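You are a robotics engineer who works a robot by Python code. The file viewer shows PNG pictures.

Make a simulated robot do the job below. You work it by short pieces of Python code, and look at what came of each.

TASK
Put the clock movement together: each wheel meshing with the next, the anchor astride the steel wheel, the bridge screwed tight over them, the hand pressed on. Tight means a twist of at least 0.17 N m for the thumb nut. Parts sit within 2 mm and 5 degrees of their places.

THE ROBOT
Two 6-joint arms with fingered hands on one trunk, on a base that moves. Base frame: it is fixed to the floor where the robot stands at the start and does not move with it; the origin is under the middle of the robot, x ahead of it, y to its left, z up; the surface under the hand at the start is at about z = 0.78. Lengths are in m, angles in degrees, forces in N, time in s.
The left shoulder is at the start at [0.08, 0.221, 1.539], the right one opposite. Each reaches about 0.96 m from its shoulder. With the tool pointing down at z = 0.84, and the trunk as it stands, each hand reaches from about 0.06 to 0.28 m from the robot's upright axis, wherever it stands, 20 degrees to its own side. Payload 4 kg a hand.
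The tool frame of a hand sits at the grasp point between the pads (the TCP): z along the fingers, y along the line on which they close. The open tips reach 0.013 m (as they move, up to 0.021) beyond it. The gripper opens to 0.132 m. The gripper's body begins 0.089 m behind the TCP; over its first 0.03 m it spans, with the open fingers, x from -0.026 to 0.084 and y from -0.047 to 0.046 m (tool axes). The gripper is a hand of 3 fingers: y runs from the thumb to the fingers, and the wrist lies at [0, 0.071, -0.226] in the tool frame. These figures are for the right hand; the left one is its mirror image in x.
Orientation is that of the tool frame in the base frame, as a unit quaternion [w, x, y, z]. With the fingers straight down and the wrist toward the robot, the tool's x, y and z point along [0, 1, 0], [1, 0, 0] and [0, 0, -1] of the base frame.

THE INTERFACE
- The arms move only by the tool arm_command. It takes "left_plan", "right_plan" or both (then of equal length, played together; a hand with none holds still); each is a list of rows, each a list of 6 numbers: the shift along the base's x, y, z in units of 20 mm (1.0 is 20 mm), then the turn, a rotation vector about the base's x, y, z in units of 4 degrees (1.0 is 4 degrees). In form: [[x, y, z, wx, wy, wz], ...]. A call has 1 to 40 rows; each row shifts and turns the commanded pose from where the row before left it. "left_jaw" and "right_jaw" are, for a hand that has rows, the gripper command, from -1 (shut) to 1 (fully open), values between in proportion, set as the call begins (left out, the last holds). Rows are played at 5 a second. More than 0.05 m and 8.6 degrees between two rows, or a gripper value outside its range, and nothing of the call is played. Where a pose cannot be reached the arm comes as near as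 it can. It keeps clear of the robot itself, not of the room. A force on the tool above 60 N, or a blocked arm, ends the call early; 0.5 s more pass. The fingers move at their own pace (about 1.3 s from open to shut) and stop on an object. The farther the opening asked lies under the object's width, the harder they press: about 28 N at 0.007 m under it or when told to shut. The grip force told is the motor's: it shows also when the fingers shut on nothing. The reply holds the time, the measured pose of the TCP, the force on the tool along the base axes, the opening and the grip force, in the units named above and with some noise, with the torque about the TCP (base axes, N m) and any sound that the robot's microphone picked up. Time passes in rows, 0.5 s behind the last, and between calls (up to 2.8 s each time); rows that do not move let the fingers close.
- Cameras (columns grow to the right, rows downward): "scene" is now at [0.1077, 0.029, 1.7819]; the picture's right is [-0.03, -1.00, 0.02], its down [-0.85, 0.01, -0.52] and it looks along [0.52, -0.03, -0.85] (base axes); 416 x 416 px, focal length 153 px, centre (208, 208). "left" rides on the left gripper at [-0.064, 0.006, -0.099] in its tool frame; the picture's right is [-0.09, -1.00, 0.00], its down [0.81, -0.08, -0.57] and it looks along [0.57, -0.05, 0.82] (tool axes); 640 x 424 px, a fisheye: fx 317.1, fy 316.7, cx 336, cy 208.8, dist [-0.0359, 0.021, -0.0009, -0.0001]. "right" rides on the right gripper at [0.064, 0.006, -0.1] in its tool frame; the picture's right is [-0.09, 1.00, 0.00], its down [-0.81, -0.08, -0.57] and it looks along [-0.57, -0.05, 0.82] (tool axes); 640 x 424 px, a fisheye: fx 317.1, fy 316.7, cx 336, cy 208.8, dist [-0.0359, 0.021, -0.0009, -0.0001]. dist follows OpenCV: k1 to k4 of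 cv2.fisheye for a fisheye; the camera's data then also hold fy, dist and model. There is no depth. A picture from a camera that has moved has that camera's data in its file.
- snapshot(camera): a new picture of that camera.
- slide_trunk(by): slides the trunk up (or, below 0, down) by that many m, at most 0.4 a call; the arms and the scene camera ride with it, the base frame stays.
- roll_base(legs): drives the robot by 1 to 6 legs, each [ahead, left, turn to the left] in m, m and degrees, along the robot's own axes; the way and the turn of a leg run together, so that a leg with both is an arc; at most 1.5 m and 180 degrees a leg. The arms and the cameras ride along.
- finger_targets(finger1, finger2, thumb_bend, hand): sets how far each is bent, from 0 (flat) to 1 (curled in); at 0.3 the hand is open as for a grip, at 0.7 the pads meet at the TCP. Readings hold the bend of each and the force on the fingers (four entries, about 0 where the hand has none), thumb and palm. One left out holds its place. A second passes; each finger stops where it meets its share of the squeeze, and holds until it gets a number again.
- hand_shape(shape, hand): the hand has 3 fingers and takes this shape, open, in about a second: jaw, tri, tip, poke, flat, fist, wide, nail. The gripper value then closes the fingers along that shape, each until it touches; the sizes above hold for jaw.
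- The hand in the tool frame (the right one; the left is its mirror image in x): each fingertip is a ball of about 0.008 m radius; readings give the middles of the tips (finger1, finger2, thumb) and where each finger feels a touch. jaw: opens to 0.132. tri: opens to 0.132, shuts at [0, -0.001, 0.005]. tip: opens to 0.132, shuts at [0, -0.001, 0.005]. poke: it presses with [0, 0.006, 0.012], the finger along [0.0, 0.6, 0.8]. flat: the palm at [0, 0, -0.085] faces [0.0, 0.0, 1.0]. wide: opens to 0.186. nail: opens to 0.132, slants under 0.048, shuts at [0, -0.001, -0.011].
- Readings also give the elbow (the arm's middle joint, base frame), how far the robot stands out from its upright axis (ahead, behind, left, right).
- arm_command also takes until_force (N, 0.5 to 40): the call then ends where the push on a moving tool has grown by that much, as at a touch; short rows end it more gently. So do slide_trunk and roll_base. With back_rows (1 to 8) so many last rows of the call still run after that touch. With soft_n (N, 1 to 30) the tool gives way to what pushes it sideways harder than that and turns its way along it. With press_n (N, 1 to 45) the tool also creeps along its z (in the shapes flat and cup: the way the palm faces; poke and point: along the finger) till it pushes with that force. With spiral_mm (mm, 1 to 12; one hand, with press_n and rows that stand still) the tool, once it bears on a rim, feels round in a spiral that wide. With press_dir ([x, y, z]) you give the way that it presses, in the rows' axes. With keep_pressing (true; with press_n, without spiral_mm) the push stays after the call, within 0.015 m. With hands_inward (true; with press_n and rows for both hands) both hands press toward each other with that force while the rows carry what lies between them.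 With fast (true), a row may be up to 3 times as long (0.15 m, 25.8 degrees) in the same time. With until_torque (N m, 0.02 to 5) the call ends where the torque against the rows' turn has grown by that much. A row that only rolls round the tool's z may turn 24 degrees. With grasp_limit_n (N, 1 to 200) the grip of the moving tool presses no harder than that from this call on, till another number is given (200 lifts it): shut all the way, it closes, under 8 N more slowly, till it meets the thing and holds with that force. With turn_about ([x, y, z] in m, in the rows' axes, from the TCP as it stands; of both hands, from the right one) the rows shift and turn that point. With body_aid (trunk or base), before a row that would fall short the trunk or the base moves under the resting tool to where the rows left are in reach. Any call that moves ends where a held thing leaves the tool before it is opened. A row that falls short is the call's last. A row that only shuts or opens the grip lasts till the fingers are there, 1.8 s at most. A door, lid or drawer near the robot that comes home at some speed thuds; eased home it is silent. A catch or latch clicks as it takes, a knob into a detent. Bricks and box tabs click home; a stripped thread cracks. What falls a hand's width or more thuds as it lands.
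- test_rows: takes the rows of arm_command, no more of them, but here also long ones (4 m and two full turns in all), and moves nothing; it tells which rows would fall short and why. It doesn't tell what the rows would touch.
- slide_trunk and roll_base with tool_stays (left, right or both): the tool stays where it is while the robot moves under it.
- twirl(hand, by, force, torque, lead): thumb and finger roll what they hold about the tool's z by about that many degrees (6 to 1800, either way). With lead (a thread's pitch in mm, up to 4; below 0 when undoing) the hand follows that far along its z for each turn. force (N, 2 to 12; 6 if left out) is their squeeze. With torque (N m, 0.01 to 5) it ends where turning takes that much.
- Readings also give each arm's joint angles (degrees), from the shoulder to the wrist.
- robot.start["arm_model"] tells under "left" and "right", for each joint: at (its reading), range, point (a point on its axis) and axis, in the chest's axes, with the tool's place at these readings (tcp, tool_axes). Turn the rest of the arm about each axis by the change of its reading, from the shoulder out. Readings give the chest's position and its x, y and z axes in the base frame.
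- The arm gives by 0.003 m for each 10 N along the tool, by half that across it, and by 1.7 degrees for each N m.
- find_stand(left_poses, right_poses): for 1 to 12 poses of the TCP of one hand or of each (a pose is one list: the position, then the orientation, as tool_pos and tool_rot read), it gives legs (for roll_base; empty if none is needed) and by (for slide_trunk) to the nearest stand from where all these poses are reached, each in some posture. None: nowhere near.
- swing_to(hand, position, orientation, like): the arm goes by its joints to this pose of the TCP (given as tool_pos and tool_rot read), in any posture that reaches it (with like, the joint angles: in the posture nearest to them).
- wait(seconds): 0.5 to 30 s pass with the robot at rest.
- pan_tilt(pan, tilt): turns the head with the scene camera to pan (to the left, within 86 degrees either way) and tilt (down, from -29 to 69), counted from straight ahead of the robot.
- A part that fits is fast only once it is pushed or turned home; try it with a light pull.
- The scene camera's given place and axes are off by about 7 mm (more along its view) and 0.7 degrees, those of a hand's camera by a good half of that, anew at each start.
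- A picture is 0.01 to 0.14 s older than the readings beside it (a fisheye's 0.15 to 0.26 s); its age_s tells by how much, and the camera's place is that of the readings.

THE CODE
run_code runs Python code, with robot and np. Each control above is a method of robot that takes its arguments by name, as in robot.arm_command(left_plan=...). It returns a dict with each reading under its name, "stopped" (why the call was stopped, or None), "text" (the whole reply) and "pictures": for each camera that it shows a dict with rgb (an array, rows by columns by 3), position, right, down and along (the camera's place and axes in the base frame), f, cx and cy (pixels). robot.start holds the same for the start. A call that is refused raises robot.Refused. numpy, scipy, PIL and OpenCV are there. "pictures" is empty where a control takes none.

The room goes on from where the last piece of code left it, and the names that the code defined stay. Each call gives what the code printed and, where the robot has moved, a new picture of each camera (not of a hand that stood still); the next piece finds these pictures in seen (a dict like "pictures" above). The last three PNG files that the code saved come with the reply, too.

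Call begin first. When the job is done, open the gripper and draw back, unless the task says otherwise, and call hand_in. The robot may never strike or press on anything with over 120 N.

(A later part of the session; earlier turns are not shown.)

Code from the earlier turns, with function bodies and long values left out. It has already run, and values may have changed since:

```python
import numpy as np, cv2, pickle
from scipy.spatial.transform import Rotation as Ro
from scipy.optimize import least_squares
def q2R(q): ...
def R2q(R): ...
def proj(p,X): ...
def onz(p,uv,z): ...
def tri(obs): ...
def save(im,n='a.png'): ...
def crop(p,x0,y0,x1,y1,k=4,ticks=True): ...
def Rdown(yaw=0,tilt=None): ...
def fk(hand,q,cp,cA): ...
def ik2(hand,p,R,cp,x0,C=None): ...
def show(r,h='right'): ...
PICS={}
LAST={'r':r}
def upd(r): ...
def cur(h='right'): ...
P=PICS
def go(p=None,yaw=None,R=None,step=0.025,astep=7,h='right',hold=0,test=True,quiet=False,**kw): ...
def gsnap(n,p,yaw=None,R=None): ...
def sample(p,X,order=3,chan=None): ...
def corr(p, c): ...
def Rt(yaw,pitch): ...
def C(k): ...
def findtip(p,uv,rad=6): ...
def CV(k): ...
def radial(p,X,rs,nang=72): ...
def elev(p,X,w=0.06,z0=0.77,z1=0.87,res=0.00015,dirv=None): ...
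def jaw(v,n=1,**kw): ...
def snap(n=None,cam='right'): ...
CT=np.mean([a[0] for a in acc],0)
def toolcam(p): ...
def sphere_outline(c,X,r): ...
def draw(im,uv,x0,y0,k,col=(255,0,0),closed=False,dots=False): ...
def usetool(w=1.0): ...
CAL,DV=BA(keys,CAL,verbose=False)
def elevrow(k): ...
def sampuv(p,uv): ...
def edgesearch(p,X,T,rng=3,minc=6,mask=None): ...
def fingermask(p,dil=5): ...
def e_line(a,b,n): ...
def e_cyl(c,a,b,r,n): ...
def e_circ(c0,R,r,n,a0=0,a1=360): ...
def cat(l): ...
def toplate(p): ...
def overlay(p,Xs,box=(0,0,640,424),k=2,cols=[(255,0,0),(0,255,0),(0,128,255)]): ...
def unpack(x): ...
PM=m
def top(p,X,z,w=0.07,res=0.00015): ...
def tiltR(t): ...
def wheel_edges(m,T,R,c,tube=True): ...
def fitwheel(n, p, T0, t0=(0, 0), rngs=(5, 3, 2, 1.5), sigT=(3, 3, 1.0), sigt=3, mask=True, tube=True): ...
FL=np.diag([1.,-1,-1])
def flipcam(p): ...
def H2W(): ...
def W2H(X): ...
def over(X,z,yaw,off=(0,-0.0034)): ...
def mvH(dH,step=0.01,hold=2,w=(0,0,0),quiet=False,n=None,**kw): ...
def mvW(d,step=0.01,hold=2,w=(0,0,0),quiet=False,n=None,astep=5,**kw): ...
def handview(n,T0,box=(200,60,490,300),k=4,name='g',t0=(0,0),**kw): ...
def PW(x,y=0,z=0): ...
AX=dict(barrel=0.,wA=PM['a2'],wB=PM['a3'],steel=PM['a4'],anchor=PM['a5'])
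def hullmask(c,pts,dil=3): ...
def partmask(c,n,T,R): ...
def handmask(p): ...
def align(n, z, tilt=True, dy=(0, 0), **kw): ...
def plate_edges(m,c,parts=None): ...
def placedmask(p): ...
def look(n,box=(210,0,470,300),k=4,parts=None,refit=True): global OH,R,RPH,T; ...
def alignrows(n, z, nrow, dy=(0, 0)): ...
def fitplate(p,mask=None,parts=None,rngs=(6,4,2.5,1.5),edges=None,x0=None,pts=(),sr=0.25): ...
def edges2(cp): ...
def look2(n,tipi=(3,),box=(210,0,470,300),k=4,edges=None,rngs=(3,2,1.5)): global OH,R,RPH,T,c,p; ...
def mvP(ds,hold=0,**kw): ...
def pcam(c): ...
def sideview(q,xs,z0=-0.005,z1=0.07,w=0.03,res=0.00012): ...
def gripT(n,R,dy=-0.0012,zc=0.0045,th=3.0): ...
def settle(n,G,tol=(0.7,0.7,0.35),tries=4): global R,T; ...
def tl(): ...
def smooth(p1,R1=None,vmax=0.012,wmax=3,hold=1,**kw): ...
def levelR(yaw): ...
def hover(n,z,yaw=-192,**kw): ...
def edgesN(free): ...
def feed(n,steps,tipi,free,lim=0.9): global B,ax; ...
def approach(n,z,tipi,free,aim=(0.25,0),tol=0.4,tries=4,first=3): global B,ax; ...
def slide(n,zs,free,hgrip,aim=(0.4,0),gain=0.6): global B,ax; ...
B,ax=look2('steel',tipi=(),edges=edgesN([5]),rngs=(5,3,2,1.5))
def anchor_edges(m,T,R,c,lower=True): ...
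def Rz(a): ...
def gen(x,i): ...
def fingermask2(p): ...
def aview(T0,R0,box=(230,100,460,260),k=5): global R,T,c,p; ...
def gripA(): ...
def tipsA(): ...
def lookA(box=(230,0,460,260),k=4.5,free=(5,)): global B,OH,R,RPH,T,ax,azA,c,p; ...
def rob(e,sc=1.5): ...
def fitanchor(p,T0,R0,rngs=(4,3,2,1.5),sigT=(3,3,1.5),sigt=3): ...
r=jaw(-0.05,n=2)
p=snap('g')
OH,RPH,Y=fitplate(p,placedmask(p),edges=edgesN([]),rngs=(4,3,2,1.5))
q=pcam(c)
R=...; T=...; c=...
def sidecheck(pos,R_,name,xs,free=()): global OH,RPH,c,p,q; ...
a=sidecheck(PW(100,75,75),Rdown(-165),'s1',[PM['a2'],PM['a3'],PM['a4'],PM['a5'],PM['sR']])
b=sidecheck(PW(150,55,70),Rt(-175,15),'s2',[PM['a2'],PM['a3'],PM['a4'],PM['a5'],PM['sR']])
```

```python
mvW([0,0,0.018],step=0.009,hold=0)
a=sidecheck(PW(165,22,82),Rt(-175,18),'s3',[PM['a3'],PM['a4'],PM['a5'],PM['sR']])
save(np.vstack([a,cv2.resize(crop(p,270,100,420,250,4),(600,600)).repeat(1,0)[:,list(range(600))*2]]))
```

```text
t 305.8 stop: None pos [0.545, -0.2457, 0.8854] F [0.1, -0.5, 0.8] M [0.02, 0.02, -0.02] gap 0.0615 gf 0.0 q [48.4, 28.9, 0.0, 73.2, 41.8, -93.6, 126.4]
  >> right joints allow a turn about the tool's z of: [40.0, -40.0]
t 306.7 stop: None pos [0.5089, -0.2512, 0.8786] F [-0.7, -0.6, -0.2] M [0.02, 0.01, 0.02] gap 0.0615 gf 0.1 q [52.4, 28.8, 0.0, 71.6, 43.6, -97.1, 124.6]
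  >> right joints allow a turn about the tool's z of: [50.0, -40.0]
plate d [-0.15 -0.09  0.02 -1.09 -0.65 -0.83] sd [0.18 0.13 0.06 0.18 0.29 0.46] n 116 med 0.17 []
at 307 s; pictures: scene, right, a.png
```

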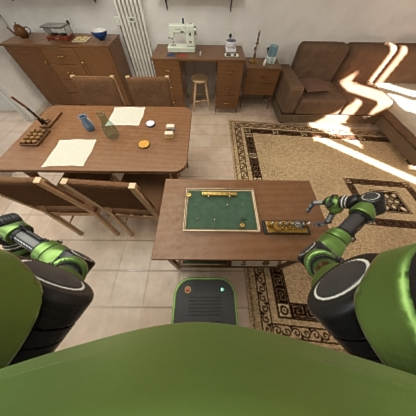

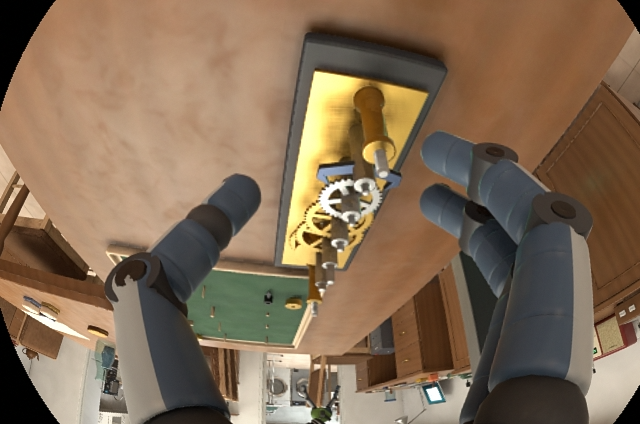

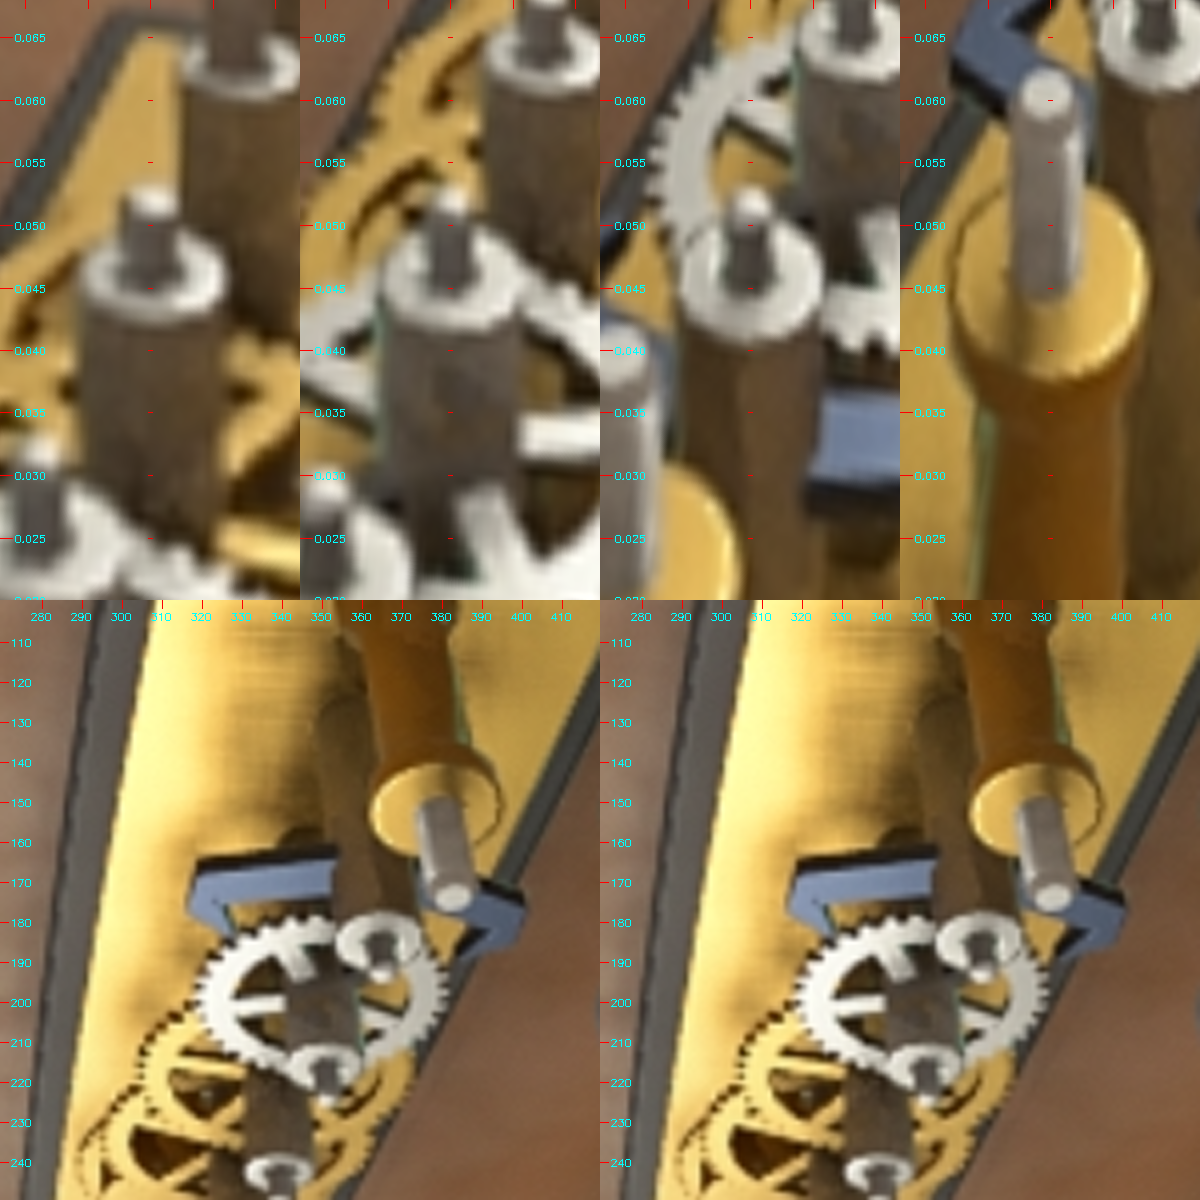

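```python
mvW([0,0,0.02],step=0.01,hold=0)
go([0.62,-0.05,0.90],-170)
go([0.76,0.10,0.89],-160)
gsnap('b1',[0.80,0.14,0.885],-160)
gsnap('b2',[0.80,0.25,0.885],-135)
gsnap('b3',[0.78,0.19,0.875],-102)
ims=[PICS[k]['rgb'] for k in ('b1','b2','b3','b3')]
save(np.vstack([np.hstack(ims[:2]),np.hstack(ims[2:])]),'b.png')
```

```text
t 307.6 stop: None pos [0.5098, -0.2527, 0.8986] F [0.2, 0.3, -0.1] M [0.0, -0.01, 0.02] gap 0.0615 gf 0.1 q [52.4, 29.1, 0.0, 74.5, 43.9, -99.4, 126.7]
  >> right joints allow a turn about the tool's z of: [50.0, -30.0]
t 310.0 stop: None pos [0.6185, -0.0472, 0.8986] F [-0.9, 0.2, -0.6] M [-0.01, 0.01, 0.0] gap 0.0615 gf 0.1 q [22.3, 8.6, 0.0, 106.5, 26.8, -84.6, 140.9]
  >> right joints allow a turn about the tool's z of: [30.0, -50.0]
t 312.4 stop: None pos [0.7594, 0.0994, 0.891] F [0.1, -0.2, -0.7] M [-0.02, 0.02, -0.03] gap 0.0615 gf 0.1 q [-0.1, 20.2, 0.0, 89.1, 20.7, -74.4, 149.2]
  >> right joints allow a turn about the tool's z of: [20.0, -80.0]
t 313.4 stop: None pos [0.8012, 0.1401, 0.884] F [0.1, 0.5, -0.6] M [-0.01, -0.01, 0.01] gap 0.0615 gf 0.0 q [-5.4, 25.6, 0.0, 79.6, 17.8, -69.4, 152.8]
  >> right joints allow a turn about the tool's z of: [10.0, -110.0]
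t 315.1 stop: None pos [0.7999, 0.25, 0.8842] F [0.0, -0.3, -0.3] M [0.0, 0.03, 0.03] gap 0.0615 gf 0.1 q [-14.4, 27.7, 0.0, 76.5, 26.7, -74.2, 136.9]
  >> right joints allow a turn about the tool's z of: [30.0, -120.0]
t 317.0 stop: None pos [0.7807, 0.1906, 0.8765] F [-0.4, 0.0, -0.8] M [0.01, -0.01, -0.05] gap 0.0615 gf 0.0 q [-6.2, 30.2, 0.0, 70.9, 39.9, -94.0, 102.0]
  >> right joints allow a turn about the tool's z of: [70.0, -40.0]
at 317 s; pictures: scene, right, b.png
```

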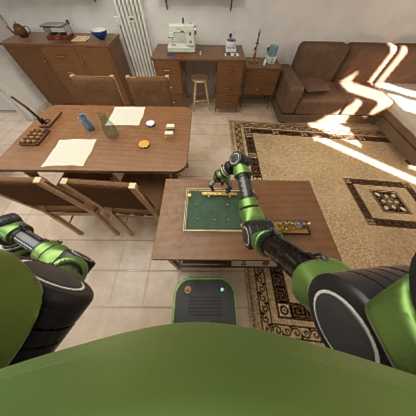

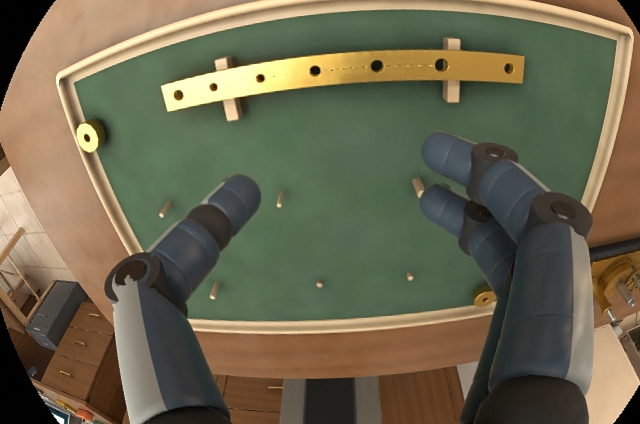

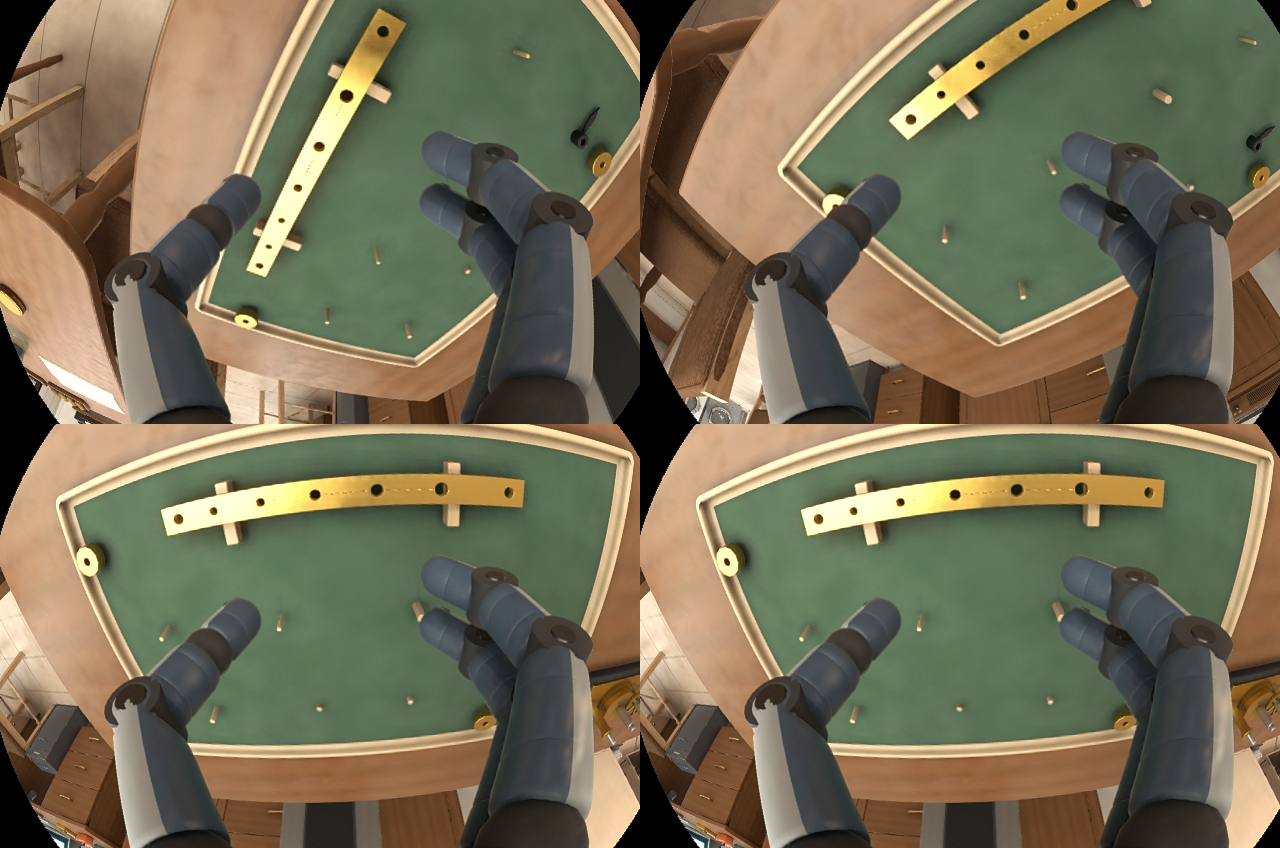

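```python
for k in('b1','b2','b3'): sample(P[k],np.zeros((1,3)))
def CT_(k):
    p=dict(P[k]); 
    if 'pos0' not in p:
        p['position']=0.5*(p['position']+p['tp']+p['tR']@CT)
    return corr(p,CAL+DV.get(k,0))
hL=tri([(CT_('b3'),(509.5,68.5)),(CT_('b1'),(383,31)),(CT_('t9'),(235.5,16))]); hR=tri([(CT_('b3'),(178.5,95)),(CT_('b1'),(259.5,265)),(CT_('b2'),(271,119.5)),(CT_('t7'),(134,157.5))])
print(hL,hR,np.linalg.norm(hL[0]-hR[0]))
hx=['sL','a1','a2','a3','a4','a5','sR']
BM=dict(sL=-44.7,a2=37.2,a3=71.3,a4=102.4,a5=131.4,sR=156.,rsL=3.2,ra1=3.9,ra2=3.4,ra3=3.,ra4=2.6,ra5=2.4,rsR=3.2,x0=-55,x1=166.,w=9.)
def bridge_edges(m,O,R,c=None,holes=True):
    mm=0.001; Q=np.array([[m['x0'],-m['w'],0],[m['x1'],-m['w'],0],[m['x1'],m['w'],0],[m['x0'],m['w'],0]])*mm@R.T+O
    L=[e_line(Q[i],Q[(i+1)%4],n) for i,n in enumerate((70,8,70,8))]
    for h in hx: L.append(e_circ(O+R[:,0]*m.get(h,0)*mm,R,m['r'+h]*mm,14))
    return cat(L)
d=hR[0]-hL[0]; azB=np.degrees(np.arctan2(d[1],d[0])); OB=hL[0]+d/np.linalg.norm(d)*0.0447; OB[2]=(hL[0][2]+hR[0][2])/2
vs=['b1','b2','b3','t3','t9','t7']; nm=list(BM); k0=len(nm)
x=np.r_[[BM[k] for k in nm],OB*1000,azB,np.zeros(6*len(vs))]; xp=x.copy(); cs=[CT_(v) for v in vs]
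def gen(x): return bridge_edges(dict(zip(nm,x[:k0])),x[k0:k0+3]/1000,Rz(x[k0+3]))
for rng in (5,3,2,1.5):
    E=[edgesearch(corr(c_,x[k0+4+6*i:k0+10+6*i]),*gen(x),rng=rng,mask=fingermask(c_)) for i,c_ in enumerate(cs)]
    def f(x):
        X=gen(x)[0]; dv=x[k0+4:].reshape(-1,6)
        return np.r_[rob(np.concatenate([((proj(corr(c_,dv[i]),X)-E[i][0])*E[i][1]).sum(1)*E[i][2]/0.5 for i,c_ in enumerate(cs)])),(dv[:,:3]/0.15).ravel(),(dv[:,3:]/0.6).ravel(),(x[5]-x[0]-200.7)/0.05]
    r=least_squares(f,x,max_nfev=12); x=r.x
BM=dict(zip(nm,map(float,x[:k0]))); OB=x[k0:k0+3]/1000; azB=x[k0+3]
print({k:round(v,2) for k,v in BM.items()},OB,azB); print(x[k0+4:].reshape(-1,6).round(2))
c_=corr(cs[2],x[k0+16:k0+22]); a=overlay(c_,[gen(x)[0]],(150,30,540,130),4)
c2=corr(cs[5],x[k0+34:k0+40]); 
b=elev(CT_('t8'),OB+Rz(azB)@np.array([0,BM['w']/1000,0]),w=0.12,z0=0.78,z1=0.81,res=0.12/1560,dirv=Rz(azB)[:2,0])[:,:1560]
save(np.vstack([a,b]))
```

```text
(array([0.7897, 0.081 , 0.8009]), [array([-0.2, -0.8]), array([ 1. , -0.5]), array([-0.5,  0.6])]) (array([0.8314, 0.2755, 0.8003]), [array([-0.1, -0.2]), array([ 0.8, -0.1]), array([-0.6, -0.6]), array([0. , 0.4])]) 0.19898375197597643
{'sL': -44.69, 'a2': 37.13, 'a3': 71.25, 'a4': 102.32, 'a5': 131.49, 'sR': 156.0, 'rsL': 3.31, 'ra1': 3.93, 'ra2': 3.44, 'ra3': 2.9, 'ra4': 2.36, 'ra5': 2.32, 'rsR': 3.22, 'x0': -55.72, 'x1': 167.11, 'w': 8.99} [0.7992 0.1244 0.7992] 77.88166135978862
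[[ 0.05  0.07 -0.09  0.27 -0.32 -0.5 ]
 [-0.02 -0.05 -0.16 -0.76  0.09  0.  ]
 [ 0.06  0.03 -0.13 -0.34 -0.11 -0.45]
 [-0.03  0.01  0.    0.1   0.1   0.1 ]
 [-0.1  -0.12  0.12  0.61 -0.11  0.09]
 [-0.09 -0.03  0.1   0.27 -0.26  0.45]]
at 317 s; pictures: a.png
```

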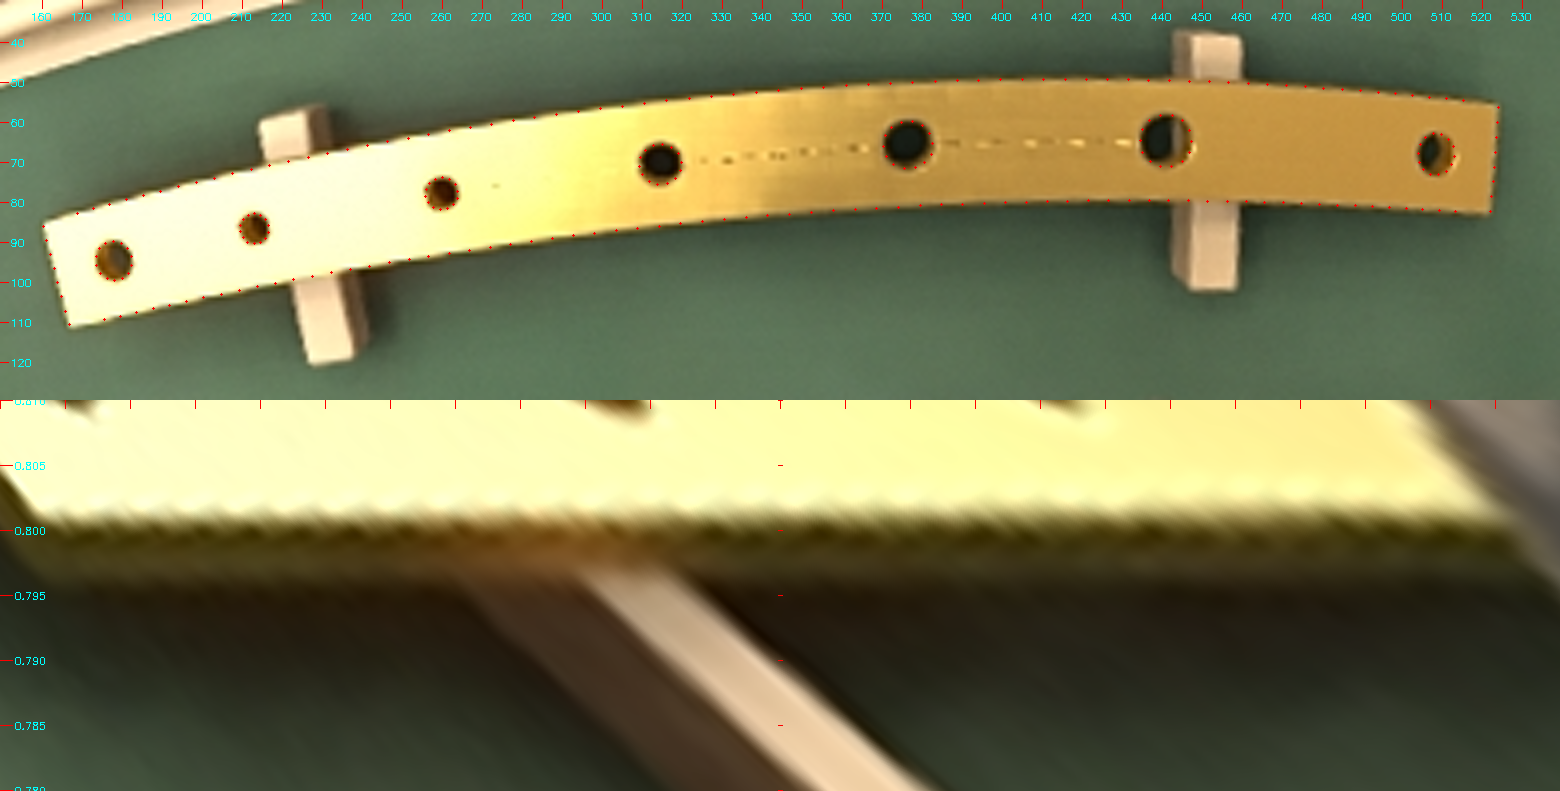

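```python
r=LAST['r']; cp=np.array(r['chest position']); Cx=np.array(r['chest axes']).T
print(cp,r['trunk travel left (down, up)'])
Pf,Rf,_=fk('right',r['right_joint angles'],r['chest position'],r['chest axes']); print(Pf-cur()[0],np.degrees(Ro.from_matrix(Rf@cur()[1].T).as_rotvec()))
off=Pf-cur()[0]
CB=OB+Rz(azB)@np.array([0.0557,0,0]); print(CB)
def tryik(p,yaw,dz,x0):
    x,e=ik2('right',np.array(p)+off,Rdown(yaw),cp+[0,0,dz],x0,Cx); return np.round(x).astype(int).tolist() if e<1e-3 else None
for z in (0.80,0.86): print('pick',z,tryik(np.r_[CB[:2],z],167.9,0,[0,25,75,-10,-60,-160]))
pc=PW(55.7)
for dz in (0.08,0.11,0.14,0.17,0.20):
    print(dz,[tryik(np.r_[pc[:2],z],-12.2,dz,[45,25,60,-20,-105,-30]) for z in (0.845,0.86,0.88,0.90)])
# tray rim
for uv in [(340,9.5),(340,4),(340,0.5)]: print(uv,[((onz(CT_('b3'),uv,z)[0]-CB)@Rz(azB)[:,1]*1000).round(1) for z in (0.785,0.795)])
save(elev(CT_('t7'),CB+Rz(azB)@np.array([0.14,0,0]),w=0.12,z0=0.775,z1=0.815,res=0.0001,dirv=Rz(azB)[:2,1]),'b.png')
save(crop(P['b3'],270,0,420,90,8))
```

```text
[0.169  0.4085 1.3796] [-0.633, 0.207]
[-0.0081 -0.017  -0.0023] [ 0.9779 -0.3197  0.0153]
[0.8109 0.1789 0.7992]
pick 0.8 [-14, 26, 65, -12, -53, -162]
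pick 0.86 [-14, 26, 75, -11, -63, -164]
0.08 [None, None, None, None]
0.11 [None, None, None, None]
0.14 [[29, 22, 56, -20, -113, -31], None, None, None]
0.17 [[30, 25, 46, -20, -106, -28], [29, 23, 52, -20, -110, -29], [29, 22, 58, -21, -114, -31], None]
0.2 [[30, 30, 32, -19, -97, -25], [30, 27, 40, -19, -102, -27], [30, 24, 48, -20, -107, -29], [29, 22, 55, -20, -112, -30]]
(340, 9.5) [np.float64(-33.2), np.float64(-32.9)]
(340, 4) [np.float64(-36.5), np.float64(-36.1)]
(340, 0.5) [np.float64(-38.7), np.float64(-38.1)]
at 317 s; pictures: b.png, a.png
```

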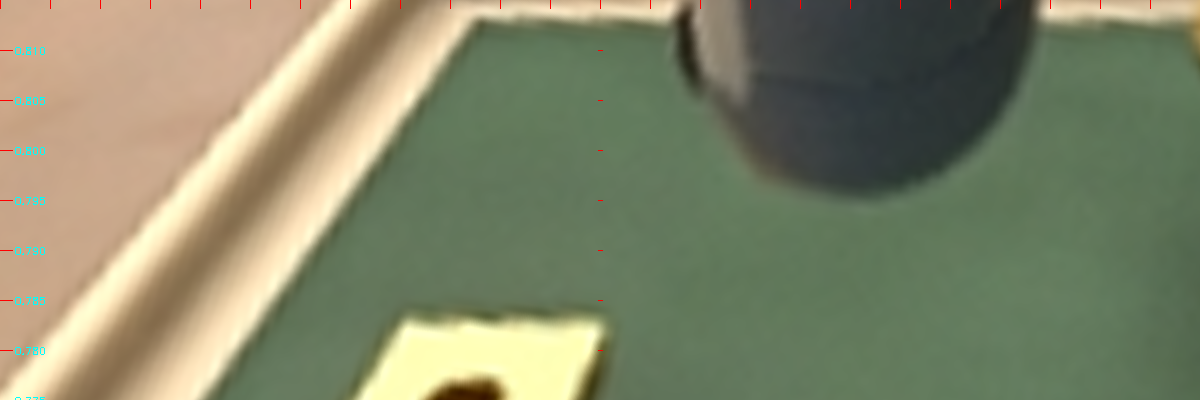

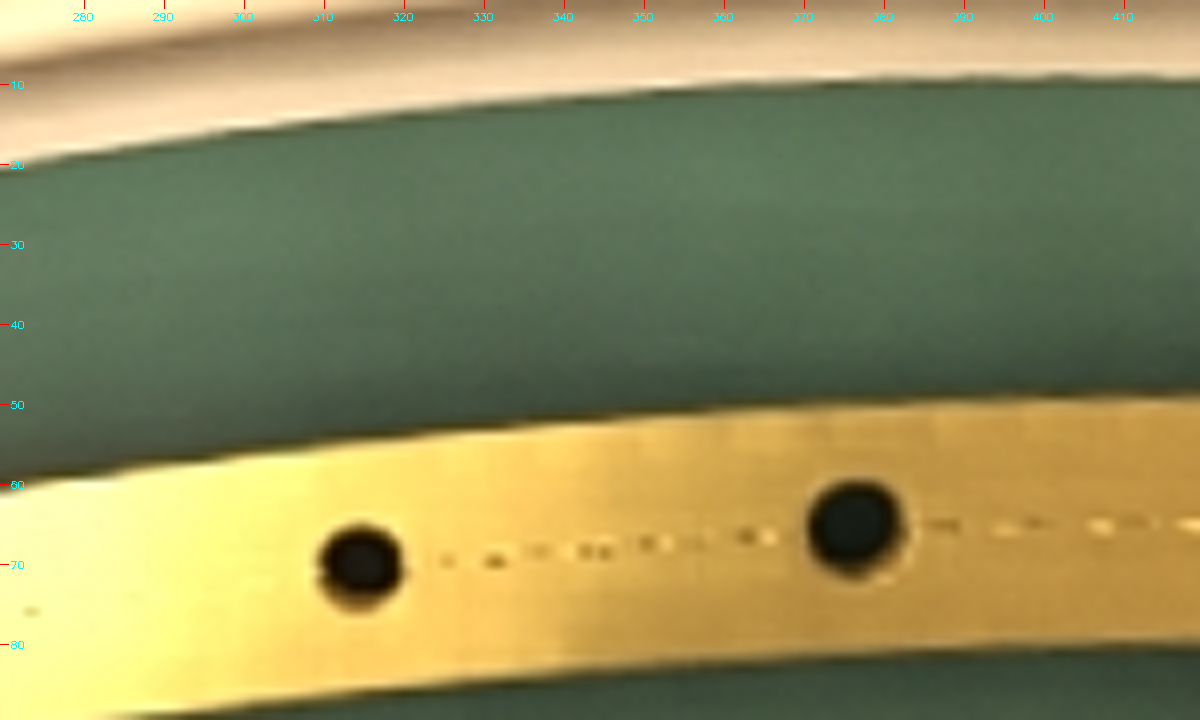

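```python
go([0.74,0.19,0.96],-150)
r=upd(robot.swing_to(hand='right',position=[0.74,0.17,0.96],orientation=list(map(float,R2q(Rdown(160)))),like=[-14,15,0,100,-15,-80,-158])); show(r)
r=jaw(-0.55,n=1,grasp_limit_n=10); print(r['right_finger_gap'],r['right_fingertips'],r['chest position'])
```

```text
t 318.8 stop: None pos [0.7407, 0.1891, 0.9602] F [-0.7, -0.7, -0.3] M [0.03, 0.0, 0.01] gap 0.0615 gf 0.1 q [-9.1, 20.0, 0.0, 101.5, 20.6, -86.0, 152.4]
  >> right joints allow a turn about the tool's z of: [20.0, -60.0]
t 325.2 stop: None pos [0.7408, 0.1705, 0.9593] F [-0.4, -1.1, 0.4] M [-0.01, 0.01, 0.01] gap 0.0615 gf 0.1 q [-14.0, 19.4, 0.0, 102.3, -14.0, -83.7, -161.0]
0.0307 [[0.0119, 0.0233, 0.0056], [-0.0117, 0.0226, 0.005], [0.0002, -0.0231, 0.0038]] [0.1697, 0.408, 1.3805]
at 327 s; pictures: scene, right
```

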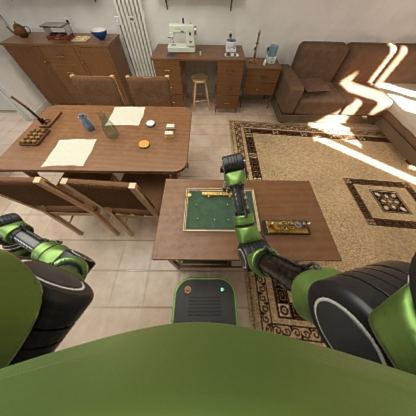

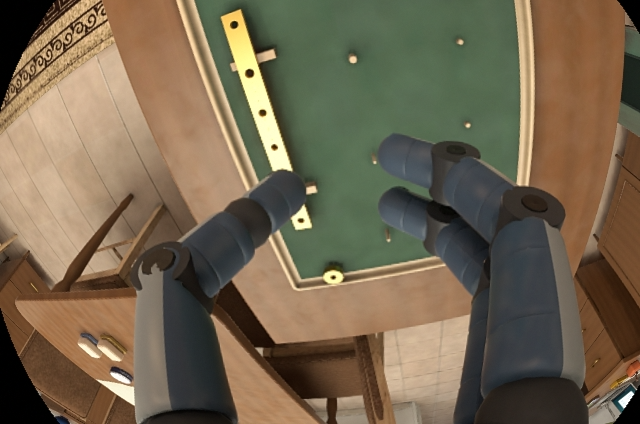

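```python
BC=55.7
def fitbridge(p,C0,R0,rngs=(5,3,2,1.5),sigT=(3,3,1.5),sigt=(2,1,1)):
    c=flipcam(p); x=np.zeros(6); mk=fingermask2(p)
    def pose(x): return C0+x[:3]/1000,Ro.from_rotvec(np.radians(x[3:])).as_matrix()@R0
    def gen(x):
        C_,R_=pose(x); return bridge_edges(BM,C_-R_[:,0]*BC/1000,R_)
    for rng in rngs:
        E=edgesearch(c,*gen(x),rng=rng,mask=mk)
        f=lambda x: np.r_[rob(((proj(c,gen(x)[0])-E[0])*E[1]).sum(1)*E[2]/0.6),x[:3]/sigT,x[3:]/sigt]
        r=least_squares(f,x,max_nfev=20); x=r.x
    C_,R_=pose(x); sd=np.sqrt(np.diag(np.linalg.inv(r.jac.T@r.jac)))
    print('bridge top centre',(C_*1000).round(2),'normal',np.degrees(R_[:2,2]).round(2),'az',round(np.degrees(np.arctan2(R_[1,0],R_[0,0]))%360,2),'n',E[2].sum(),'med',round(np.median(np.abs(r.fun[:-6][E[2]]))*0.6,2),'sd',sd.round(2))
    return C_,R_,gen(x)[0][E[2]],c
def bview(C0,R0,box=(230,0,460,340),k=3,**kw):
    global T,R,p,c
    p=snap('g'); T,R,X,c=fitbridge(p,C0,R0,**kw)
    im=overlay(c,[X],box,k)
    for Y in p['tips']: draw(im,sphere_outline(c,FL@Y,0.008),box[0],box[1],k,(0,255,0))
    save(im)
Rg=Rdown(167.9)@FL@Ro.from_euler('x',-2.0,degrees=True).as_matrix()@FL
go(np.r_[CB[:2],0.87],R=Rg,hold=0)
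go(np.r_[CB[:2],0.826],R=Rg,hold=2,step=0.012)
bview(W2H(CB),H2W()[1].T@Rz(azB))
```

```text
t 328.5 stop: None pos [0.809, 0.1779, 0.8702] F [-0.6, -0.3, 0.2] M [0.01, 0.05, 0.0] gap 0.0312 gf 0.1 q [-13.4, 27.2, 0.0, 75.2, -9.3, -65.5, -165.1]
  >> right joints allow a turn about the tool's z of: [110.0, 0.0]
t 329.7 stop: None pos [0.8123, 0.1792, 0.8277] F [-0.1, -0.1, 0.2] M [-0.01, 0.01, -0.02] gap 0.0312 gf 0.0 q [-13.6, 27.3, 0.0, 67.8, -10.1, -58.4, -163.5]
  >> right joints allow a turn about the tool's z of: [90.0, 0.0]
bridge top centre [  0.95  -0.82 -28.16] normal [ 0.13 -2.57] az 179.95 n 206 med 0.22 sd [0.09 0.03 0.21 1.24 0.12 0.03]
at 330 s; pictures: scene, right, a.png
```

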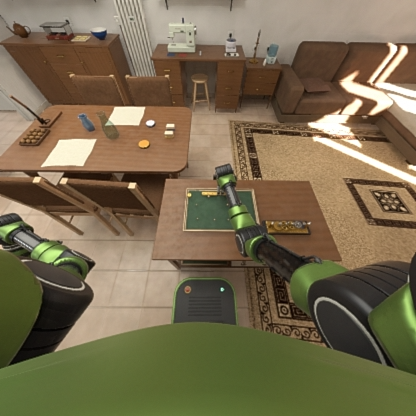

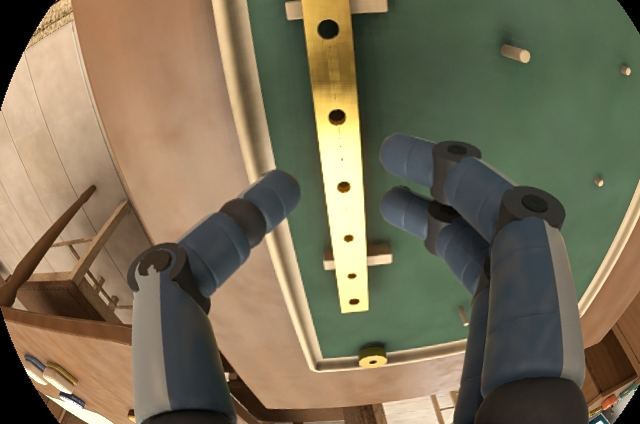

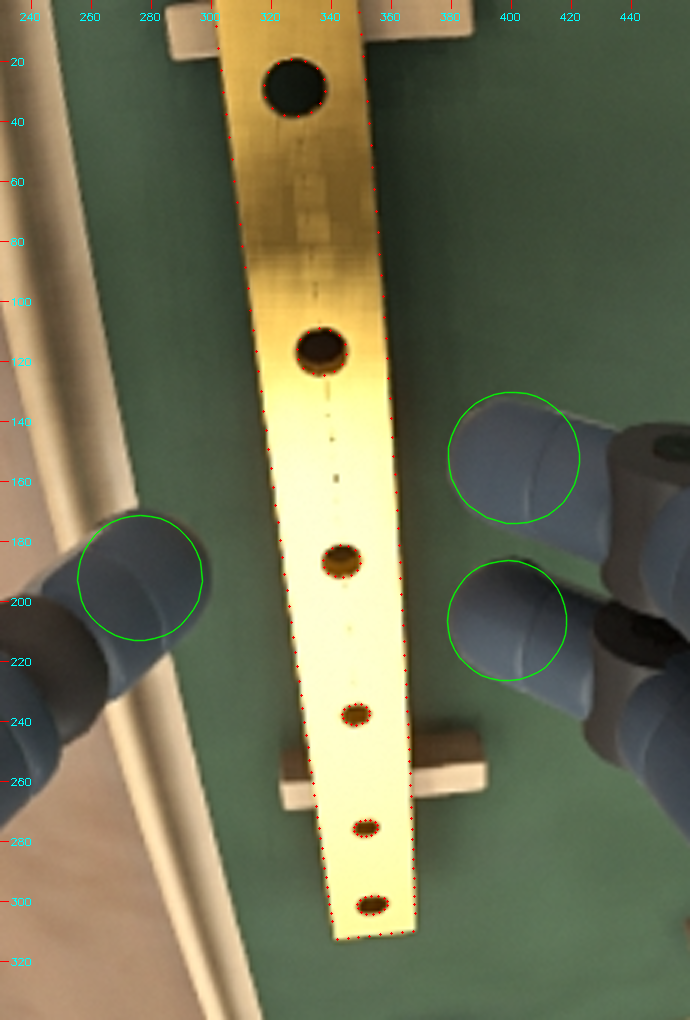

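```python
G=np.array([0,-0.0003,-0.0027])
r=mvH(T-G+[0,0,0.005],step=0.005,until_force=4); bview(G-[0,0,0.005],R)
r=mvH(T-G,step=0.002,until_force=4); bview(G,R)
for i in range(4):
    e=(T-G)*1000
    if abs(e[0])<1 and abs(e[1])<0.7 and abs(e[2])<0.35: break
    mvH((T-G)*0.7,quiet=True); bview(G,R)
print(LAST['r']['right_finger forces'])
```

```text
t 331.3 stop: None pos [0.8119, 0.1789, 0.806] F [0.0, 0.0, -1.3] M [-0.02, -0.03, 0.0] gap 0.0312 gf 0.2 q [-13.6, 27.3, 0.0, 64.3, -10.5, -55.0, -162.8]
  >> right joints allow a turn about the tool's z of: [80.0, 0.0]
bridge top centre [ 0.67 -0.32 -6.65] normal [ 0.16 -2.6 ] az 179.9 n 205 med 0.18 sd [0.08 0.03 0.16 1.11 0.09 0.03]
t 332.5 stop: None pos [0.81, 0.1795, 0.8024] F [0.4, -0.3, -0.6] M [-0.01, 0.02, -0.01] gap 0.0312 gf 0.2 q [-13.5, 27.3, 0.0, 63.6, -10.6, -54.3, -162.7]
  >> right joints allow a turn about the tool's z of: [80.0, 0.0]
bridge top centre [ 0.06 -0.03 -2.7 ] normal [ 0.22 -2.66] az 179.93 n 206 med 0.2 sd [0.09 0.03 0.16 1.11 0.09 0.03]
[0.0, 0.1, 0.1, 0.0, 0.1, 0.1]
at 333 s; pictures: scene, right, a.png
```

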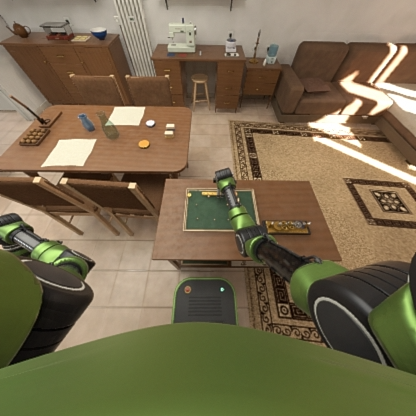

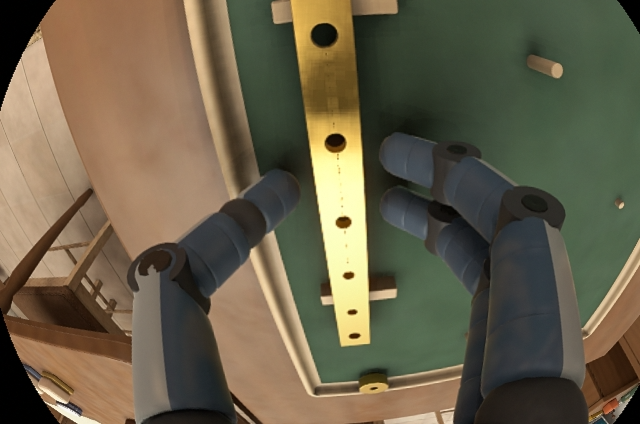

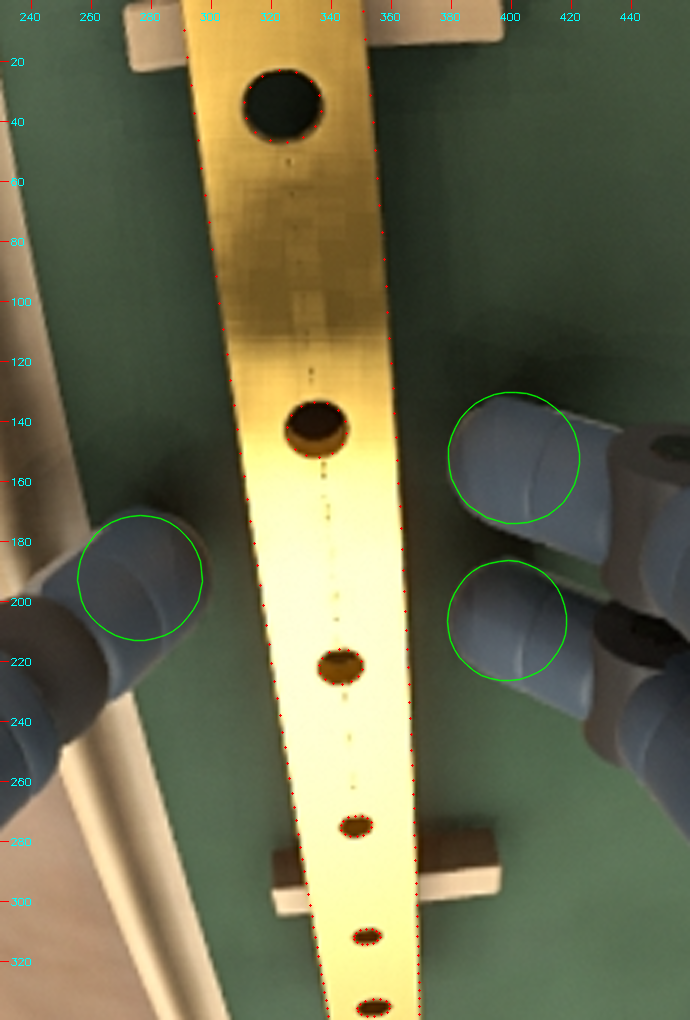

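```python
r=jaw(-1,n=3,grasp_limit_n=8); show(r); print(r['right_fingertips'],r['right_finger forces'])
bview(T,R,sigt=(4,1,1))
mvW([0,0,0.005],step=0.002,hold=3); bview(T,R,sigt=(4,1,1))
r=upd(robot.wait(seconds=2)); show(r); print(r['right_fingertips'],r['right_finger forces']); bview(T,R,sigt=(4,1,1))
```

```text
t 334.5 stop: None pos [0.81, 0.1794, 0.802] F [-0.1, 0.7, 0.0] M [0.04, 0.01, -0.02] gap 0.0172 gf 8.3 q [-13.5, 27.3, 0.0, 63.6, -10.6, -54.2, -162.7]
  >> right joints allow a turn about the tool's z of: [80.0, 0.0]
[[0.0122, 0.0149, 0.0045], [-0.0119, 0.0136, 0.0049], [0.0008, -0.0174, 0.0033]] [2.6, 3.3, 0.1, 0.1, 5.7, 0.0]
bridge top centre [ 0.09  0.79 -2.23] normal [ 0.22 -2.64] az 179.67 n 190 med 0.19 sd [0.09 0.03 0.16 1.27 0.09 0.03]
t 335.8 stop: None pos [0.8104, 0.1785, 0.807] F [-0.2, -0.5, -1.2] M [-0.03, 0.01, -0.01] gap 0.0172 gf 8.0 q [-13.5, 27.1, 0.0, 64.7, -10.4, -55.3, -163.0]
  >> right joints allow a turn about the tool's z of: [80.0, 0.0]
bridge top centre [ 0.18  0.82 -2.43] normal [ 0.37 -2.11] az 179.5 n 191 med 0.18 sd [0.09 0.03 0.16 1.26 0.09 0.03]
t 337.8 stop: None pos [0.8104, 0.1785, 0.807] F [0.0, -0.1, -2.1] M [-0.03, 0.01, 0.02] gap 0.0172 gf 7.7 q [-13.5, 27.2, 0.0, 64.7, -10.4, -55.2, -163.0]
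[[0.0122, 0.0149, 0.0045], [-0.0119, 0.0136, 0.0049], [0.0008, -0.0174, 0.0033]] [2.5, 2.9, 0.0, 0.0, 5.7, 0.1]
bridge top centre [ 0.17  0.82 -2.44] normal [ 0.37 -2.07] az 179.5 n 191 med 0.19 sd [0.09 0.03 0.16 1.26 0.09 0.03]
at 338 s; pictures: scene, right, a.png
```

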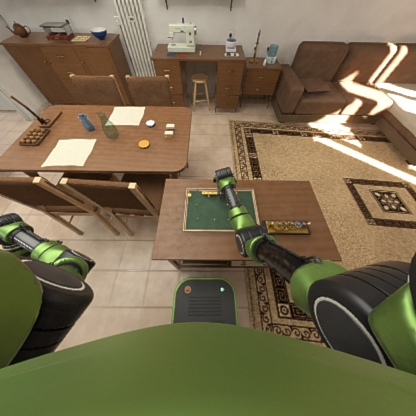

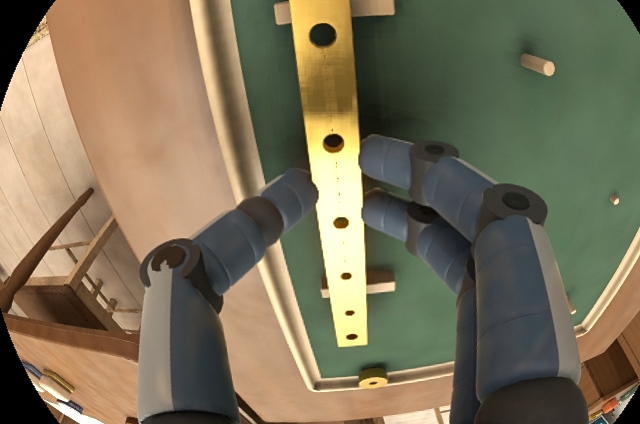

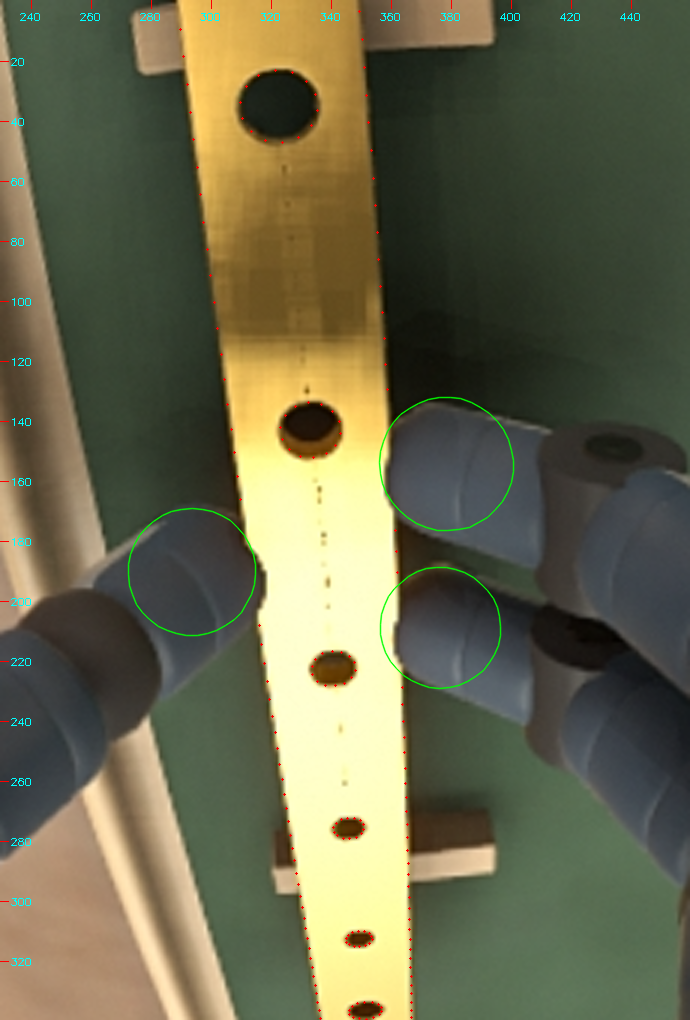

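```python
def Rb(yaw): return Rdown(yaw)@FL@Ro.from_euler('x',-2.0,degrees=True).as_matrix()@FL
smooth(cur()[0]+[0,0,0.028],vmax=0.006)
smooth([0.67,0.20,0.838],Rb(125),vmax=0.008,wmax=2.2); bview(T,R,sigt=(4,1,1)); print(LAST['r']['right_finger forces'])
cp=np.array(LAST['r']['chest position'])
for dz in (0,0.1,0.19): print(dz,tryik([0.67,0.20,0.838],125,dz,[-14,10,90,-30,-70,-120]))
for pt,yw in (([0.65,0.17,0.85],80),([0.62,0.10,0.87],40),([0.57,-0.03,0.885],5),([0.511,-0.141,0.885],-12)): print(pt,yw,tryik(pt,yw,0.19,[0,20,60,-30,-90,-yw]))
```

```text
t 339.6 stop: None pos [0.8102, 0.1772, 0.8351] F [0.2, -0.2, -2.0] M [0.0, 0.0, -0.04] gap 0.0172 gf 7.8 q [-13.5, 26.9, 0.0, 69.8, -9.9, -60.0, -164.0]
  >> right joints allow a turn about the tool's z of: [100.0, 0.0]
t 345.2 stop: None pos [0.672, 0.1994, 0.8377] F [1.4, 0.8, -1.8] M [-0.02, -0.02, 0.01] gap 0.0169 gf 8.1 q [-21.9, 9.3, 0.0, 95.3, -34.3, -86.8, -118.4]
  >> right joints allow a turn about the tool's z of: [50.0, -50.0]
bridge top centre [ 0.11  0.6  -2.57] normal [ 0.59 -2.47] az 179.54 n 190 med 0.19 sd [0.09 0.03 0.16 1.27 0.09 0.03]
[3.2, 3.5, 0.1, 0.1, 6.6, 0.0]
0 [-23, 9, 96, -37, -87, -118]
0.1 [-23, 9, 79, -39, -74, -107]
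0.19 [-23, 13, 57, -44, -60, -95]
[0.65, 0.17, 0.85] 80 [-20, 18, 52, -39, -87, -64]
[0.62, 0.1, 0.87] 40 [-8, 18, 57, -28, -104, -43]
[0.57, -0.03, 0.885] 5 [13, 18, 59, -21, -112, -31]
[0.511, -0.141, 0.885] -12 [30, 22, 53, -20, -111, -30]
at 345 s; pictures: scene, right, a.png
```

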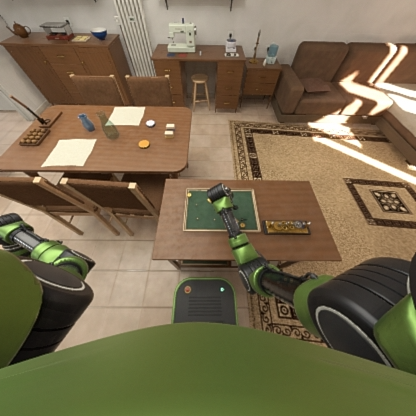

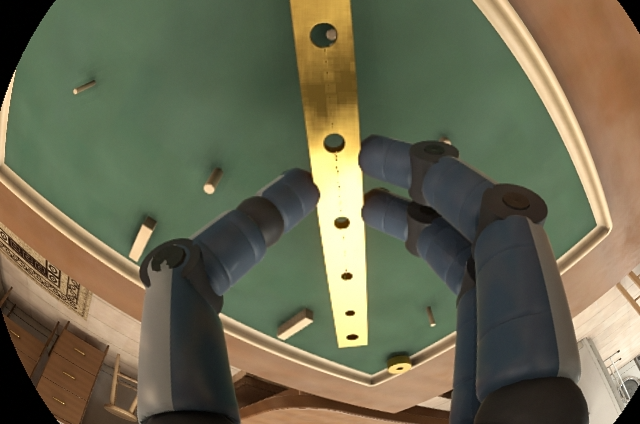

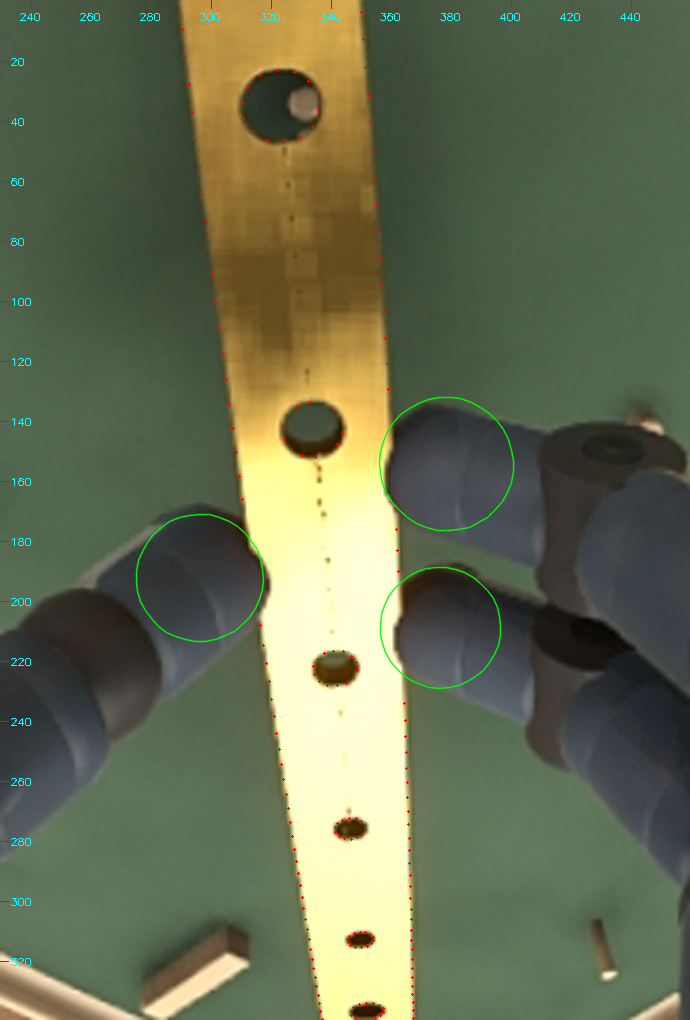

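```python
for by in (0.03,0.055,0.055,0.055):
    r=upd(robot.slide_trunk(by=by,tool_stays='right')); show(r); bview(T,R,sigt=(4,1,1))
    if abs(np.degrees(R[0,2]))>2.5 or abs(T[2]+0.0025)>0.001: print('HALT'); break
print(r['trunk travel left (down, up)'],r['right_finger forces'])
```

```text
t 346.3 stop: None pos [0.6722, 0.1992, 0.8378] F [-0.8, 0.9, -1.5] M [-0.01, 0.01, -0.05] gap 0.0169 gf 7.7 q [-21.9, 8.9, 0.0, 91.2, -34.5, -83.0, -115.9]
bridge top centre [ 0.11  0.6  -2.58] normal [ 0.58 -2.36] az 179.55 n 190 med 0.2 sd [0.09 0.03 0.16 1.27 0.09 0.03]
t 347.8 stop: None pos [0.6723, 0.199, 0.8374] F [0.5, 0.2, -1.4] M [-0.01, 0.0, 0.02] gap 0.0169 gf 7.7 q [-21.9, 9.1, 0.0, 81.6, -35.5, -75.3, -110.5]
bridge top centre [ 0.09  0.62 -2.61] normal [ 0.56 -2.38] az 179.54 n 190 med 0.18 sd [0.09 0.03 0.16 1.27 0.09 0.03]
t 349.3 stop: None pos [0.6724, 0.1996, 0.838] F [0.2, -0.2, -1.3] M [0.01, -0.01, 0.0] gap 0.0169 gf 8.5 q [-21.9, 10.7, 0.0, 70.6, -37.4, -67.7, -104.5]
bridge top centre [ 0.09  0.6  -2.63] normal [ 0.61 -2.53] az 179.52 n 191 med 0.2 sd [0.09 0.03 0.16 1.27 0.09 0.03]
t 350.8 stop: None pos [0.6725, 0.1992, 0.8374] F [-0.5, 0.1, -0.3] M [-0.01, 0.01, 0.0] gap 0.0169 gf 8.4 q [-21.9, 14.6, 0.0, 55.3, -41.1, -58.8, -96.4]
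bridge top centre [ 0.08  0.61 -2.65] normal [ 0.61 -2.62] az 179.52 n 191 med 0.19 sd [0.09 0.03 0.16 1.27 0.09 0.03]
[-0.828, 0.012] [3.3, 3.5, 0.0, 0.0, 6.7, 0.0]
at 351 s; pictures: scene, left, a.png
```

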